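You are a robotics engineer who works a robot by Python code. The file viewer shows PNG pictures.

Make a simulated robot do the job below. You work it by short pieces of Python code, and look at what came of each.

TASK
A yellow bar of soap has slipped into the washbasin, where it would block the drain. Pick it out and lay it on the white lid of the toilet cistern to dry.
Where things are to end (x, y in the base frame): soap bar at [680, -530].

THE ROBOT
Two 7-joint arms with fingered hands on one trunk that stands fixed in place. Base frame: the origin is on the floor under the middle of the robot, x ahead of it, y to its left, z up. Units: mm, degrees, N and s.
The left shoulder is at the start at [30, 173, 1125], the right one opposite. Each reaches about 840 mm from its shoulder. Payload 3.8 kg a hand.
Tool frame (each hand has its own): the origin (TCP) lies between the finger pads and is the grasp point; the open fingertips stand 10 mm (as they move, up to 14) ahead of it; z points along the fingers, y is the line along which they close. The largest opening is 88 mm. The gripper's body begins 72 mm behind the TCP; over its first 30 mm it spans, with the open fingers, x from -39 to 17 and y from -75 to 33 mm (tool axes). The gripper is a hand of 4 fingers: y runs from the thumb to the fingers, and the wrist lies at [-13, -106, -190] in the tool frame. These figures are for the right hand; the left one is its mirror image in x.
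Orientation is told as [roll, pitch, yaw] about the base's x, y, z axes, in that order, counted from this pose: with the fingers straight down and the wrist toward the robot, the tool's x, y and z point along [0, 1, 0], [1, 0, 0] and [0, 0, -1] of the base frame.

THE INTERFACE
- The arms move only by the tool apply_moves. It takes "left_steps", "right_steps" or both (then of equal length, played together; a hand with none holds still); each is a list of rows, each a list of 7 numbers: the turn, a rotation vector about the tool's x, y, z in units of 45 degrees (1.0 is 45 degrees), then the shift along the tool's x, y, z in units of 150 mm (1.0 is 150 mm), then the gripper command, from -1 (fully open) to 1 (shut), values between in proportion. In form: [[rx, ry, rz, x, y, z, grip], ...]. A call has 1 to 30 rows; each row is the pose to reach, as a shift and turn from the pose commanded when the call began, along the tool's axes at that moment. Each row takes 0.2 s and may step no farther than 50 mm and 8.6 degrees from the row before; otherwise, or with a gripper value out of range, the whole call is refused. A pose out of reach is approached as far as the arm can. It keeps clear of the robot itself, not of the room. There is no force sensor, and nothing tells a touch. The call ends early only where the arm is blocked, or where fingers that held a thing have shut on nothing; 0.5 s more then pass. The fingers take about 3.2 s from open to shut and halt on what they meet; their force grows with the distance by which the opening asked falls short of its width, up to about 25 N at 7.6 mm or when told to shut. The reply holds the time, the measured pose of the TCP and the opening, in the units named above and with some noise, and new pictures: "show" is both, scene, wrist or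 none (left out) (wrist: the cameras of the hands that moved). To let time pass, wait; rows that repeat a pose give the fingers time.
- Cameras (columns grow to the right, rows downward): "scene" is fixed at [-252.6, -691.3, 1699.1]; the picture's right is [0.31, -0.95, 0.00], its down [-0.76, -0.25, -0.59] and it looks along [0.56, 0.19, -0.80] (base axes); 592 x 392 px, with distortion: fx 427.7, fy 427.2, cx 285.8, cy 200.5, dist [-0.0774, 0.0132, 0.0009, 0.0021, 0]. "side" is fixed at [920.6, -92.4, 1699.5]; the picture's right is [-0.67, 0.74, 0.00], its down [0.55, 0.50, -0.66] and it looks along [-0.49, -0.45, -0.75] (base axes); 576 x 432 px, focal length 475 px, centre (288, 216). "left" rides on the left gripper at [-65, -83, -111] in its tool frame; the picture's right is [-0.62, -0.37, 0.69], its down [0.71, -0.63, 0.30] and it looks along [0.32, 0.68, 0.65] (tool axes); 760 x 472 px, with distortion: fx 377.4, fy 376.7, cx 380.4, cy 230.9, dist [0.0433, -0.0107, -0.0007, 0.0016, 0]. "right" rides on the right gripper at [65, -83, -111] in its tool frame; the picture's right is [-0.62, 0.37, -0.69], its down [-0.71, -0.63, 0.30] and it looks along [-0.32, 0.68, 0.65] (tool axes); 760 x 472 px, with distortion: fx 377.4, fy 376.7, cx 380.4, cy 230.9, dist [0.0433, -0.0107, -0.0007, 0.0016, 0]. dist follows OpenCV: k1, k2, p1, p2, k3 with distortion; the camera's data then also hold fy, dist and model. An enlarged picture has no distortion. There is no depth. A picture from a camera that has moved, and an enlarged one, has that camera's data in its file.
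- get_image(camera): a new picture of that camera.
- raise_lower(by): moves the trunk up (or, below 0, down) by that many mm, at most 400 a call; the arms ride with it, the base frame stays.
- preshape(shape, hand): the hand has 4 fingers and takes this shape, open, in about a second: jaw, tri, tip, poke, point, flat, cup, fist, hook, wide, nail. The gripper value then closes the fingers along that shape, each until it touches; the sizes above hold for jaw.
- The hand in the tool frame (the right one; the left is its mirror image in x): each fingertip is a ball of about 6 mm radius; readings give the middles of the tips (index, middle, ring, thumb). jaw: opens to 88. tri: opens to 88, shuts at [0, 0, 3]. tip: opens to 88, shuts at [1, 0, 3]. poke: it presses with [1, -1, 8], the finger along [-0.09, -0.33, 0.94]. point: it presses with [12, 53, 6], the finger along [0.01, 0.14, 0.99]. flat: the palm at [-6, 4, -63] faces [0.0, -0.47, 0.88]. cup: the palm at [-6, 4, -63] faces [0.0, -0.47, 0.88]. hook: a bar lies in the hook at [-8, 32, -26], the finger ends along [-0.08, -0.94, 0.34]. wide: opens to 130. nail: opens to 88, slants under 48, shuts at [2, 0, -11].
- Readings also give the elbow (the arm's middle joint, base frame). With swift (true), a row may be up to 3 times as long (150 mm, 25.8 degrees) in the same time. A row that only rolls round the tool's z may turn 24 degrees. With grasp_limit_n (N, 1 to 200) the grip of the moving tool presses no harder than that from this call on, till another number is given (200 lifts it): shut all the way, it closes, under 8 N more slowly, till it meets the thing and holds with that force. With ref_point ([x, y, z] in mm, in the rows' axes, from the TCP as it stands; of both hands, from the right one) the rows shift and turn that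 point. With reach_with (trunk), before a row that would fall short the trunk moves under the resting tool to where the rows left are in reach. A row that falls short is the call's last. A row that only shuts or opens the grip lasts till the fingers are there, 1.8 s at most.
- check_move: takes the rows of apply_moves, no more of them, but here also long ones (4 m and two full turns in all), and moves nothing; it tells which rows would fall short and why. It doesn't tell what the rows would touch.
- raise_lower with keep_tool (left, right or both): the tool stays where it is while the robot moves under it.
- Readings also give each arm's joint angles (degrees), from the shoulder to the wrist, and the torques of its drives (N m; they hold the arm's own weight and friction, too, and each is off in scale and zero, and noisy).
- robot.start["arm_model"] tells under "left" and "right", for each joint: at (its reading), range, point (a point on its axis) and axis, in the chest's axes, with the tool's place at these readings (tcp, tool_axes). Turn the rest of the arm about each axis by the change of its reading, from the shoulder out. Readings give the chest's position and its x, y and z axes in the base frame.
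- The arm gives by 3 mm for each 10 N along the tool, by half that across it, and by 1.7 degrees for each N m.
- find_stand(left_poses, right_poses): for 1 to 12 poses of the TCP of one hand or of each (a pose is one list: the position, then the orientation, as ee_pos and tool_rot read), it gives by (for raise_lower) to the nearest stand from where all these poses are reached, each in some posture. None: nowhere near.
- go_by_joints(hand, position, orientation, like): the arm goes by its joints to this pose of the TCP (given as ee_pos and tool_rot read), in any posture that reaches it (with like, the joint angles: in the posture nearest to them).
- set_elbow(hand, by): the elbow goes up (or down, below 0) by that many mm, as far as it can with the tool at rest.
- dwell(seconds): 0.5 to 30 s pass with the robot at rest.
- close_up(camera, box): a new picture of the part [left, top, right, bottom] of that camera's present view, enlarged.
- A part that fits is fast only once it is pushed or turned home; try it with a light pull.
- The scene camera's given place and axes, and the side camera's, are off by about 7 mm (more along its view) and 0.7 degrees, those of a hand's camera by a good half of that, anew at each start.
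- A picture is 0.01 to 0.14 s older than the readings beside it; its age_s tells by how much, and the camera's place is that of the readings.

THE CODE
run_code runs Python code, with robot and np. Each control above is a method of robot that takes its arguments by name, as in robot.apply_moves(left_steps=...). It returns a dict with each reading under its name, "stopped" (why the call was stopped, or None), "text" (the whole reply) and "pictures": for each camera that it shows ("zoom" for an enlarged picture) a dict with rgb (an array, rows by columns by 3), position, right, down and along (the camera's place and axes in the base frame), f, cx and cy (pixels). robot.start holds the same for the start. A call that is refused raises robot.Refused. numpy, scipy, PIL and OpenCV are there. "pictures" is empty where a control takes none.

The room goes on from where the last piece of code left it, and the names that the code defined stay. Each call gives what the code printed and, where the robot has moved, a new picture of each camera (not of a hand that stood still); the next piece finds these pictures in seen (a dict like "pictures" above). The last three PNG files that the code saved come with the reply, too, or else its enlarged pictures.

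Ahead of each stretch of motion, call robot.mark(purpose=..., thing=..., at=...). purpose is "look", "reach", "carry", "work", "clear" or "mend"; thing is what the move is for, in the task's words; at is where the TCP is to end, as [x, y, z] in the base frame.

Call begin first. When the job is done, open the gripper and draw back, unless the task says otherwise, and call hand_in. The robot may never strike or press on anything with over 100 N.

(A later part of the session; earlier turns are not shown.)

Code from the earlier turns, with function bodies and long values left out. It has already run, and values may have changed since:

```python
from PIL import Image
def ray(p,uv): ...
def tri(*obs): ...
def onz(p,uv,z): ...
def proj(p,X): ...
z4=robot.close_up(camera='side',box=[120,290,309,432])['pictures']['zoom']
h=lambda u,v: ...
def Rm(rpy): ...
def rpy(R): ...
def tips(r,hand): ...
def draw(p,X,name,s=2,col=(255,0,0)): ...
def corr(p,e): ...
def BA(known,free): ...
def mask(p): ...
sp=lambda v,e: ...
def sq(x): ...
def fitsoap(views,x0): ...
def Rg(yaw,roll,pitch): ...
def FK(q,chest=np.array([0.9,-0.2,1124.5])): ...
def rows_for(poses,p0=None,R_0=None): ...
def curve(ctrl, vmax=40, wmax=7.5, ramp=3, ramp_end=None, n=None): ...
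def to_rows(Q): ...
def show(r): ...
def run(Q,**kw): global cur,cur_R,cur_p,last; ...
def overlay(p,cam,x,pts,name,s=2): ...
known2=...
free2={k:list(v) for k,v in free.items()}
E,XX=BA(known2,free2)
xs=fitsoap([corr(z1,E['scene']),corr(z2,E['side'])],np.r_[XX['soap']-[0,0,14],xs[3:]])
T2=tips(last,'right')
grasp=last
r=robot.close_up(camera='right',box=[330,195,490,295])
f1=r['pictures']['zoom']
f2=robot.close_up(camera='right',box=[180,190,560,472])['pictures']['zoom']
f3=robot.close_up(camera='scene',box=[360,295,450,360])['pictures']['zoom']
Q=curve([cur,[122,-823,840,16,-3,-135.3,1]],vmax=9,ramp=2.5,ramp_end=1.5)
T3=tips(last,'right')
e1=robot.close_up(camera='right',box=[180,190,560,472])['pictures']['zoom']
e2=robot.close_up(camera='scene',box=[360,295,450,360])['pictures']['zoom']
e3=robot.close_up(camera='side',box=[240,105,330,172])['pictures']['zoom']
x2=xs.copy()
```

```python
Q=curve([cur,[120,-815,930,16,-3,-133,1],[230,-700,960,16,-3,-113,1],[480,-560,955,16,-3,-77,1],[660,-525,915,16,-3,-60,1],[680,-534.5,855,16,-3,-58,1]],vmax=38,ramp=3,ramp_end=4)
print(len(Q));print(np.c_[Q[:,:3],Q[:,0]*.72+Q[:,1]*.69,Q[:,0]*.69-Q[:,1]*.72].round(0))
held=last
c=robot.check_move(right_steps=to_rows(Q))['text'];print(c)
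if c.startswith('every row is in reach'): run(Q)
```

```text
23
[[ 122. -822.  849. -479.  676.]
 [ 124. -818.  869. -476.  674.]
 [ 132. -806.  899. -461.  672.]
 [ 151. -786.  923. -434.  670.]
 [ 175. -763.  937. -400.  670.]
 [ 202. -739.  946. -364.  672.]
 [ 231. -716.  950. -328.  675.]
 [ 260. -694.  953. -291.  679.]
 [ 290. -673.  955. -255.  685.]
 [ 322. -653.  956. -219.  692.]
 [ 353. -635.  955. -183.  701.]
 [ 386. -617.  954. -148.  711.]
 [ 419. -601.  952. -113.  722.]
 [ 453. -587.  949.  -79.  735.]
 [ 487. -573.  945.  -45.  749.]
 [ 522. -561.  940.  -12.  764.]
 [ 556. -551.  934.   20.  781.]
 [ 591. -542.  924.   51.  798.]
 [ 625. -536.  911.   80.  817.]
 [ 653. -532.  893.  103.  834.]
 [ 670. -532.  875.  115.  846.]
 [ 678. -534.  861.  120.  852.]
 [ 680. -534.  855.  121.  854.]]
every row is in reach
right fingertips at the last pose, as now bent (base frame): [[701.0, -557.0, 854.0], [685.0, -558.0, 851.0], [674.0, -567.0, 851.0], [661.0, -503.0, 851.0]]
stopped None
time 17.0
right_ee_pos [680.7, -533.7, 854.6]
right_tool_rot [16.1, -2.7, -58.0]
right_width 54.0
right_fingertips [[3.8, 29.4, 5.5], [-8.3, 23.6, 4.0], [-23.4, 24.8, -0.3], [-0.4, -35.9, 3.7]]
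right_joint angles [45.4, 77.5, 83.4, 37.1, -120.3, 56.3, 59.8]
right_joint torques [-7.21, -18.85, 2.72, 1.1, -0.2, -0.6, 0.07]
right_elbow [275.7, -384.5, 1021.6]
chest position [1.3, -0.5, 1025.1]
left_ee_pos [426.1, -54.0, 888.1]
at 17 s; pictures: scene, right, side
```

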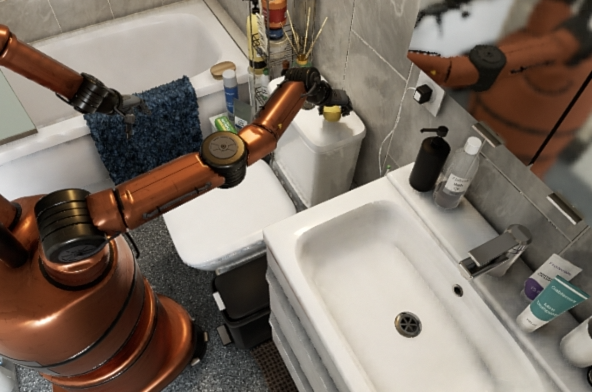

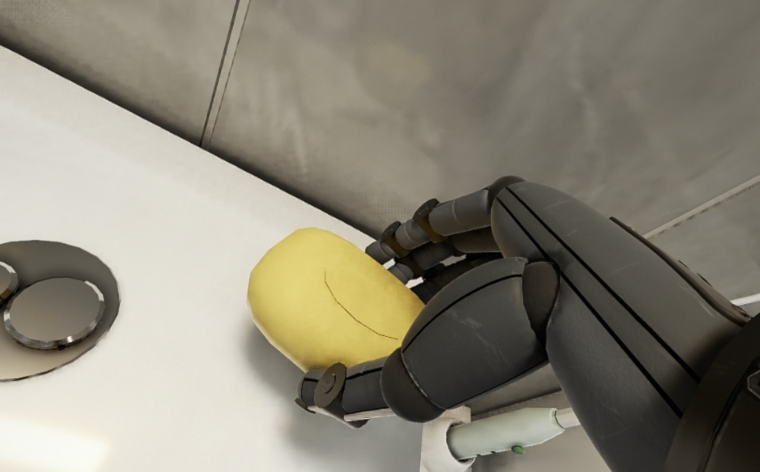

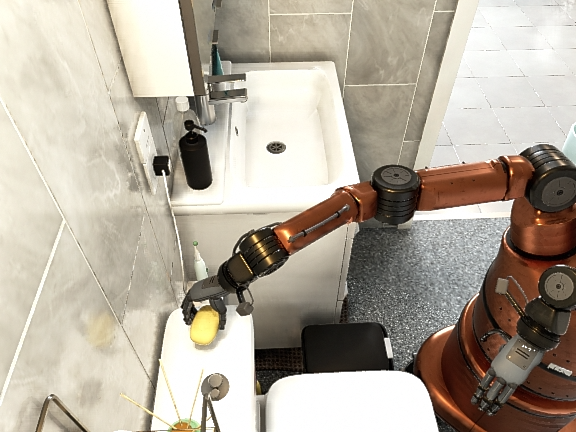

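```python
g0=seen['right']
g1=robot.close_up(camera='right',box=[0,220,290,400])['pictures']['zoom']
g2=robot.close_up(camera='scene',box=[285,85,375,150])['pictures']['zoom']
g3=robot.close_up(camera='side',box=[160,290,250,357])['pictures']['zoom']
T4=tips(last,'right')
x3=xs.copy();x3[:3]=np.array(last['right_ee_pos'])+[-2.8,5.9,-3.7];x3[6]+=-5+77.3
pp=np.vstack([T4,XX['plate'],XX['btn'],x3[:3]+[0,0,13.3]])
overlay(g1,'right',sq(x3),pp,'d1.png',s=1);overlay(g2,'scene',sq(x3),pp,'d2.png',s=2);overlay(g3,'side',sq(x3),pp,'d3.png',s=2)
```

```text
at 17 s; pictures: d1.png, d2.png, d3.png
```

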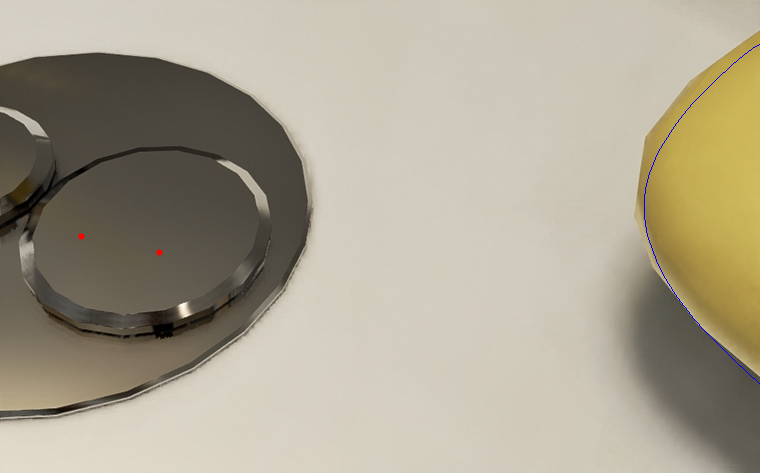

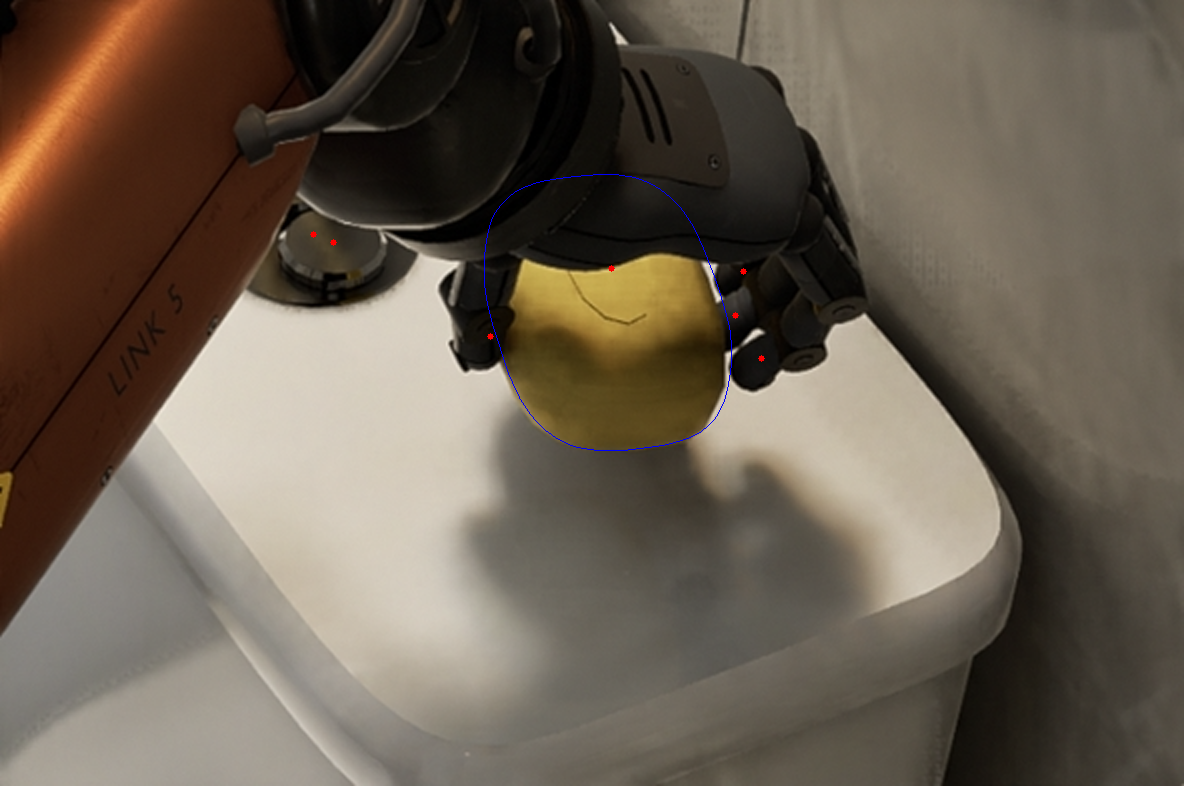

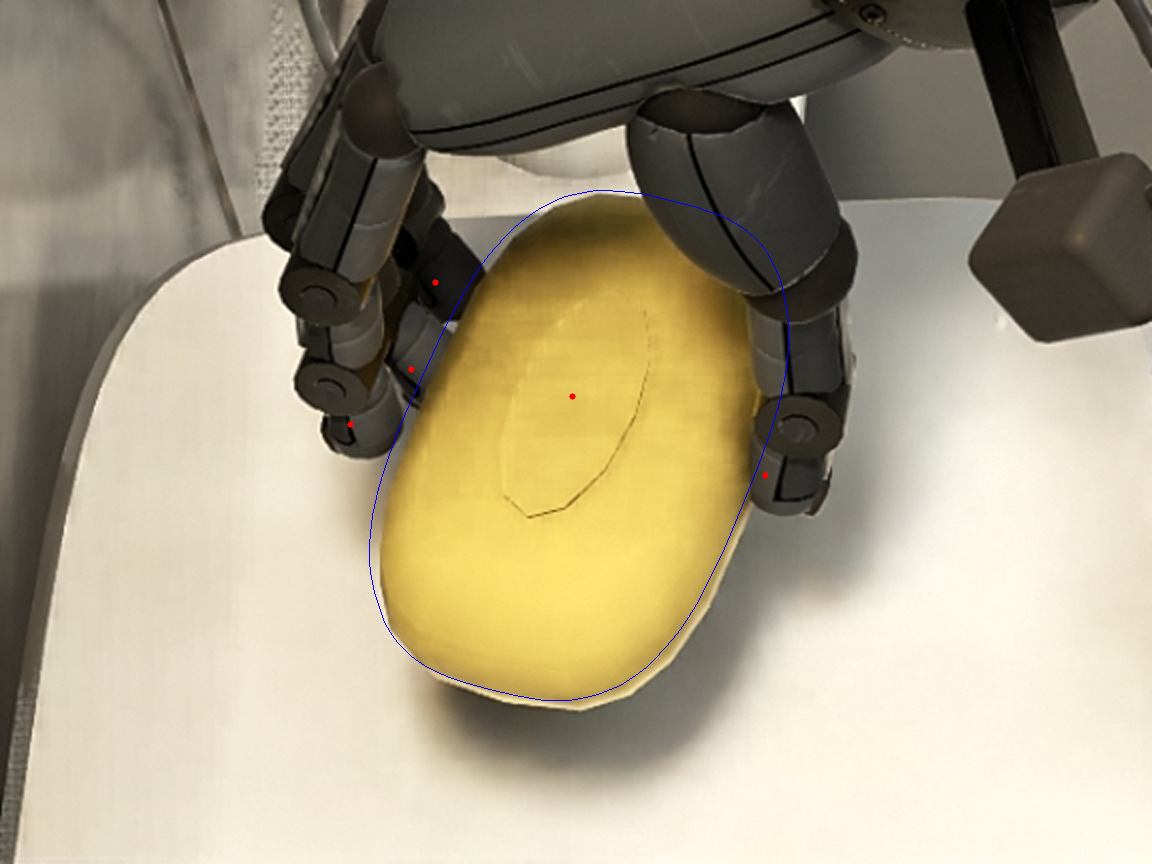

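```python
known3=known2+[('side',g3,h(360,422),T4[0]),('side',g3,h(788,478),T4[3]),('scene',g2,h(754,367),T4[2]),('scene',g2,h(484,346),T4[3])]
free3={k:list(v) for k,v in free2.items()}
free3['btn'].append(('right',g1,(146,229)))
free3['heldsoap']=[('side',g3,h(530,516)),('right',g0,(325,270))]
free3['heldsoap2']=[('side',g3,h(620,292)),('scene',g2,h(628,323))]
E,XX=BA(known3,free3)
print((XX['heldsoap']+XX['heldsoap2'])/2)
q=corr(g1,E['right'])
for z in (796,798,800,802,804):
    Pp=np.array([onz(q,uv,z)[:2] for uv in [(40,56),(98,53),(209,73),(281,124),(310,205),(280,290),(186,365),(57,409)]])
    A=np.c_[2*Pp,np.ones(len(Pp))];s=np.linalg.lstsq(A,(Pp**2).sum(1),rcond=None)[0];print(z,s[:2].round(1),np.sqrt(s[2]+s[0]**2+s[1]**2).round(2),onz(corr(z4,E['side']),(290.5,295),z),np.linalg.norm(onz(corr(z4,E['side']),(247,295),z)-onz(corr(z4,E['side']),(334,295),z))/2)
```

```text
cost 30.894271620793816 {'scene': array([-4.34,  3.36, 10.78, -0.23,  0.4 ,  0.08]), 'side': array([-2.01, -5.21, -2.25,  0.  ,  0.28, -0.21]), 'right': array([ 1.1 , -1.02, -2.1 ,  0.43,  0.07,  0.41])}
soap [ 121.5 -823.7  820.5] [0.7 0.6 1.1]
ov1 [ 107.8 -809.4  820.9] [0.7 0.6 1.1]
ov2 [ 135.2 -837.9  820.8] [0.6 0.7 1.1]
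plate [ 741.5 -438.8  800.3] [0.8 0.6 1.1]
btn [ 734.  -446.1  806.1] [0.7 0.6 1.1]
btn2 [ 752.4 -428.5  805.2] [0.8 0.6 1.1]
overflow [ 217.2 -920.5  858.1] [0.6 0.8 1. ]
pump [ 447.7 -801.6 1077.2] [0.9 0.9 1. ]
oil [ 416.1 -861.6 1092.2] [1.  0.9 1. ]
spout1 [ 202.8 -884.8  985.9] [2.2 2.3 2.8]
lever1 [ 201.1 -884.7 1032.7] [2.3 2.3 2.7]
lever2 [ 180.8 -905.3 1031.2] [2.2 2.3 2.8]
cab [ 477.5 -694.9 1208.3] [2.7 2.3 2.3]
bcorner [ 218.5 -487.5  885.4] [2.2 1.9 2.9]
heldsoap [ 697.1 -517.4  865.8] [0.6 1.2 1.9]
heldsoap2 [ 662.1 -536.5  865.6] [0.7 0.7 1. ]
[ 679.55325981 -526.95184741  865.68252729]
796 [ 744.2 -439.4] 28.11 [ 740.6 -440.3  796. ] 27.643489287714754
798 [ 743.3 -439.4] 27.8 [ 741.  -439.5  798. ] 27.57285803104204
800 [ 742.3 -439.4] 27.51 [ 741.4 -438.7  800. ] 27.53588567669472
802 [ 741.5 -439.4] 27.2 [ 741.8 -438.   802. ] 27.468618458160606
804 [ 740.5 -439.4] 26.87 [ 742.2 -437.2  804. ] 27.431596745359176
at 17 s; pictures: none, as the robot has not moved
```

```python
robot.mark(purpose='carry',thing='soap bar',at=[680.5,-537.2,816])
Q=curve([cur,[680.5,-537,835,16,-3,-58,1],[680.5,-537.2,816,16,-3,-58,1]],vmax=11,ramp=1.5,ramp_end=3.5)
print(len(Q));run(Q)
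g1=robot.close_up(camera='right',box=[180,190,560,472])['pictures']['zoom']
g2=robot.close_up(camera='scene',box=[285,90,375,155])['pictures']['zoom']
g3=robot.close_up(camera='side',box=[160,295,250,362])['pictures']['zoom']
T5=tips(last,'right');print(T5.round(1))
x4=x3.copy();x4[:3]=np.array(last['right_ee_pos'])+[-1.2,6.5,-3]
pp=np.vstack([T5,x4[:3]+[0,0,13.3]])
overlay(g1,'right',sq(x4),pp,'d1.png',s=1);overlay(g2,'scene',sq(x4),pp,'d2.png',s=2);overlay(g3,'side',sq(x4),pp,'d3.png',s=1)
```

```text
6
stopped None
time 18.9
right_ee_pos [680.6, -536.4, 817.3]
right_tool_rot [16.2, -2.9, -58.1]
right_width 51.0
right_fingertips [[3.9, 29.0, 4.9], [-7.6, 22.6, 4.8], [-22.4, 21.9, -0.1], [-1.3, -36.1, 3.2]]
right_joint angles [44.8, 80.7, 81.4, 33.5, -120.3, 51.8, 59.3]
right_joint torques [-8.36, -17.67, 2.71, 0.35, -0.06, -0.73, -0.01]
right_elbow [279.0, -375.5, 1001.9]
chest position [1.3, -0.5, 1025.1]
left_ee_pos [426.1, -54.0, 888.1]
[[ 700.3 -558.4  815.2]
 [ 687.6 -559.   811.7]
 [ 674.  -566.6  812.3]
 [ 661.3 -506.1  812. ]]
at 19 s; pictures: scene, right, side, d1.png, d2.png, d3.png
```

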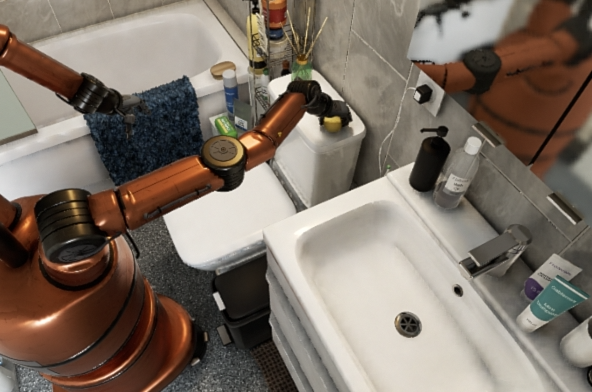

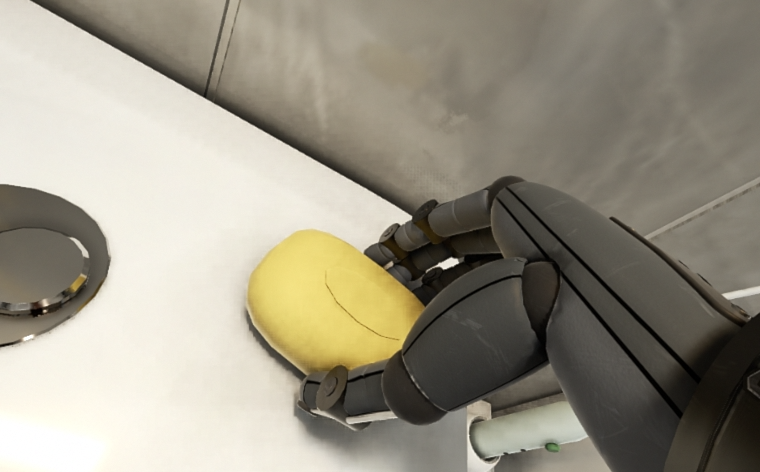

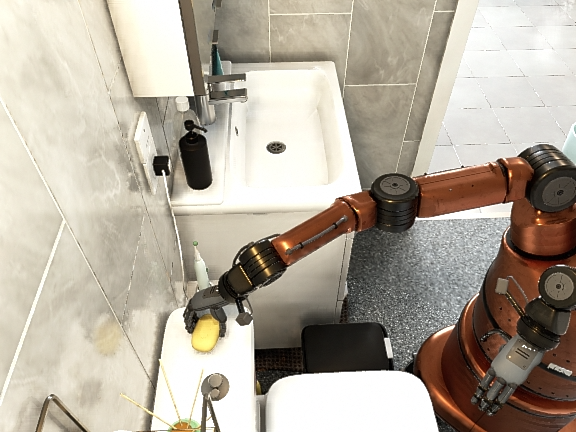

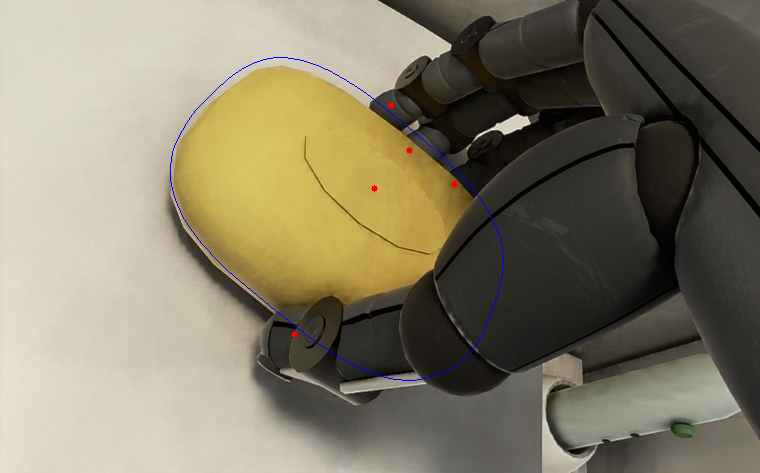

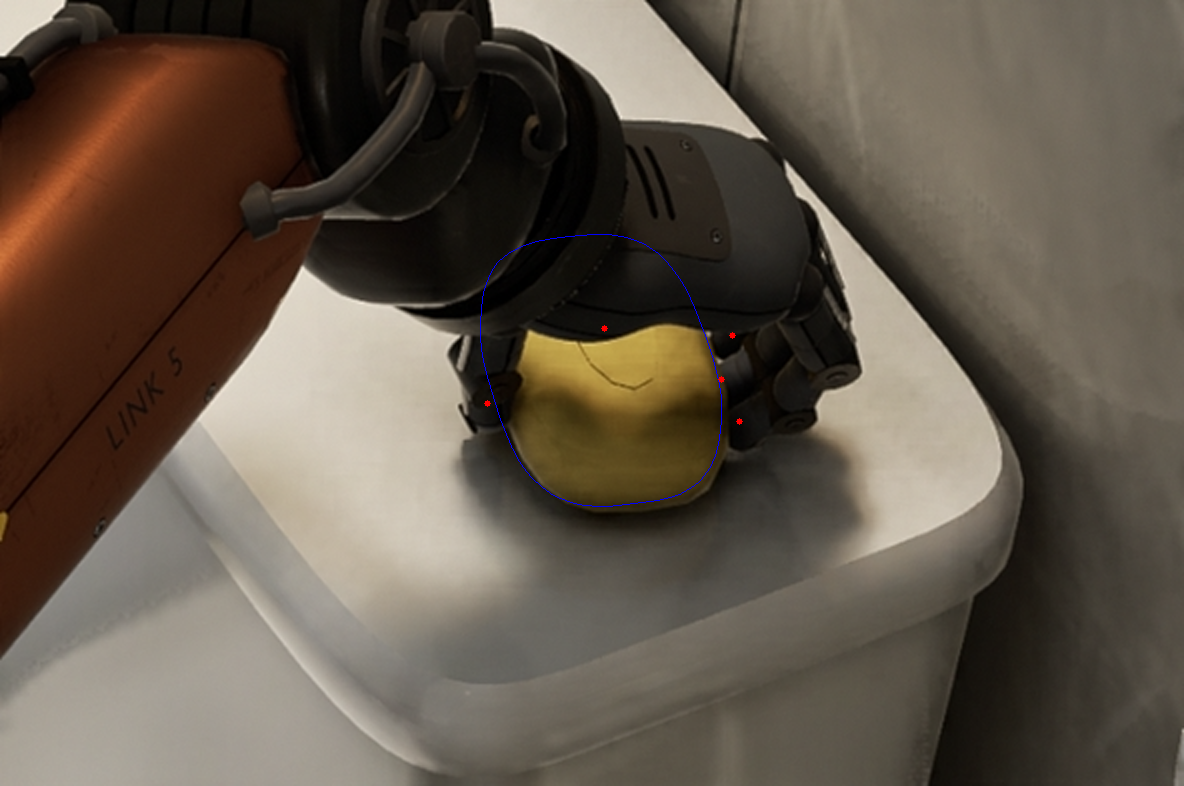

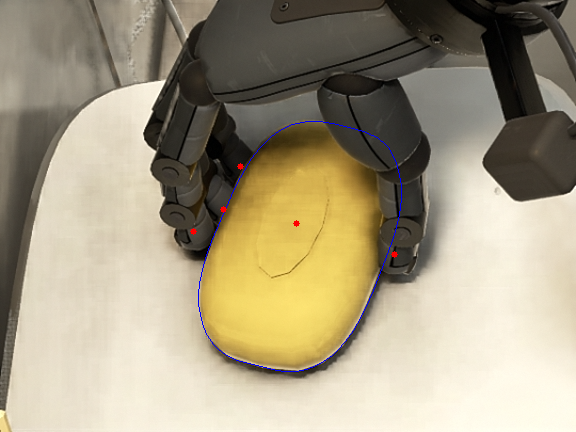

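```python
robot.mark(purpose='clear',thing='soap bar',at=[555,-465,950])
run([np.r_[cur[:6],-1]])
if last['right_width']>80 and not last['stopped']:
    Q=curve([cur,[678,-535,875,16,-3,-58,-1],[645,-515,930,16,-3,-58,-1],[555,-465,950,16,-3,-58,-1]],vmax=36,ramp=3,ramp_end=2.5)
    c=robot.check_move(right_steps=to_rows(Q))['text'];print(len(Q),c)
    if c.startswith('every row is in reach'): run(Q)
k2=robot.close_up(camera='scene',box=[285,90,375,155])['pictures']['zoom']
k3=robot.close_up(camera='side',box=[160,295,250,362])['pictures']['zoom']
xf=fitsoap([corr(k2,E['scene']),corr(k3,E['side'])],x4)
overlay(k2,'scene',None,[[680,-530,827]],'d2.png',s=1);overlay(k3,'side',None,[[680,-530,827]],'d3.png',s=1)
```

```text
stopped None
time 20.2
right_ee_pos [680.7, -536.3, 817.6]
right_tool_rot [16.2, -2.9, -58.1]
right_width 81.5
right_fingertips [[5.0, 49.0, 3.3], [-8.8, 50.1, 4.0], [-22.7, 51.2, 0.3], [0.2, -50.0, 1.5]]
right_joint angles [44.8, 80.7, 81.4, 33.4, -120.3, 51.8, 59.3]
right_joint torques [-7.7, -17.74, 2.46, 0.56, -0.12, -0.55, 0.02]
right_elbow [279.0, -375.5, 1001.9]
chest position [1.3, -0.5, 1025.1]
left_ee_pos [426.0, -54.0, 888.1]
9 every row is in reach
right fingertips at the last pose, as now bent (base frame): [[586.0, -503.0, 952.0], [575.0, -511.0, 948.0], [563.0, -519.0, 947.0], [529.0, -422.0, 947.0]]
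stopped None
time 22.4
right_ee_pos [553.0, -463.7, 950.6]
right_tool_rot [16.2, -2.9, -58.2]
right_width 81.5
right_fingertips [[5.0, 49.0, 3.3], [-8.8, 50.1, 4.0], [-22.7, 51.2, 0.3], [0.2, -50.0, 1.5]]
right_joint angles [72.4, 64.0, 94.3, 93.7, -119.3, 77.8, 84.9]
right_joint torques [-5.83, -14.12, 4.73, -1.35, -0.23, -0.3, 0.0]
right_elbow [149.5, -471.5, 1069.2]
chest position [-0.1, -0.2, 1025.1]
left_ee_pos [425.9, -54.0, 888.1]
[ 6.7915e+02 -5.3106e+02  8.1183e+02  4.1480e+01  2.6450e+01  1.8160e+01
  2.9720e+01  7.7000e-01  6.7000e-01] 0.2338476488840919
at 22 s; pictures: scene, right, side, d2.png, d3.png
```

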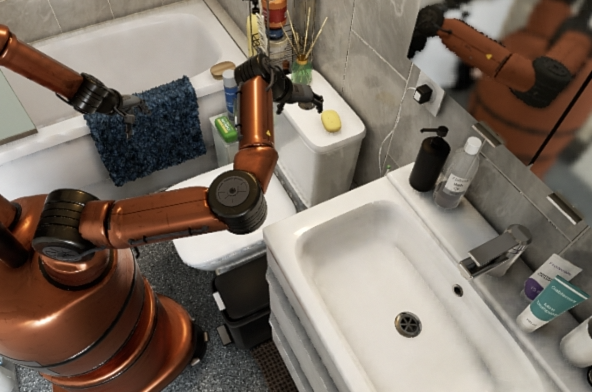

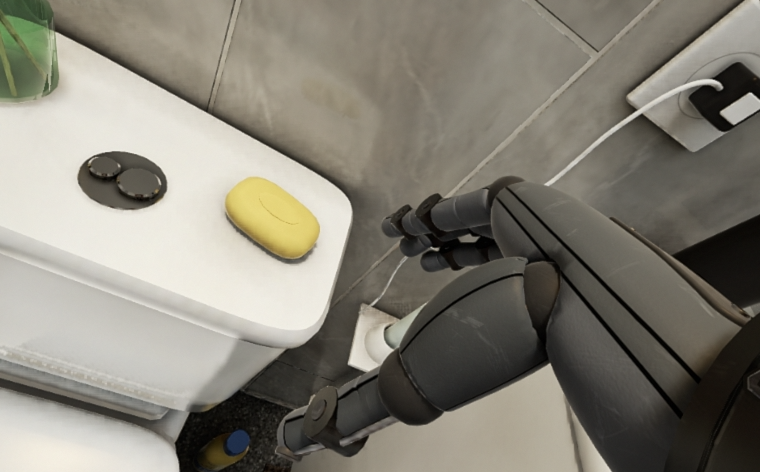

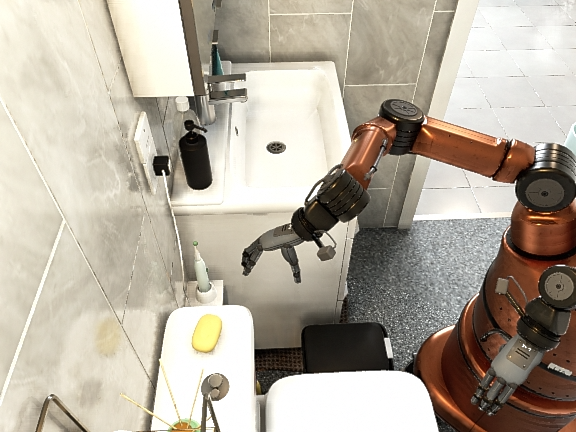

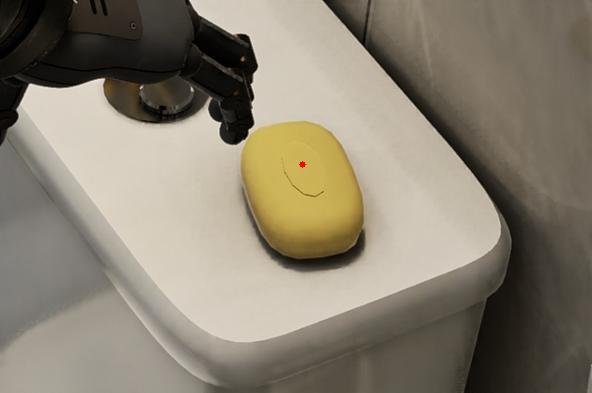

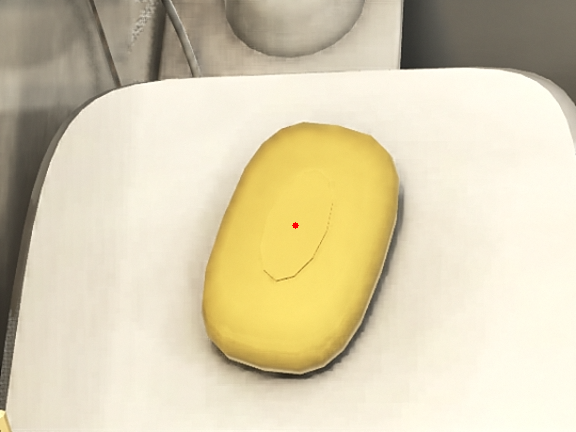

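Request:
hand_in()

```text
Handed in.
```

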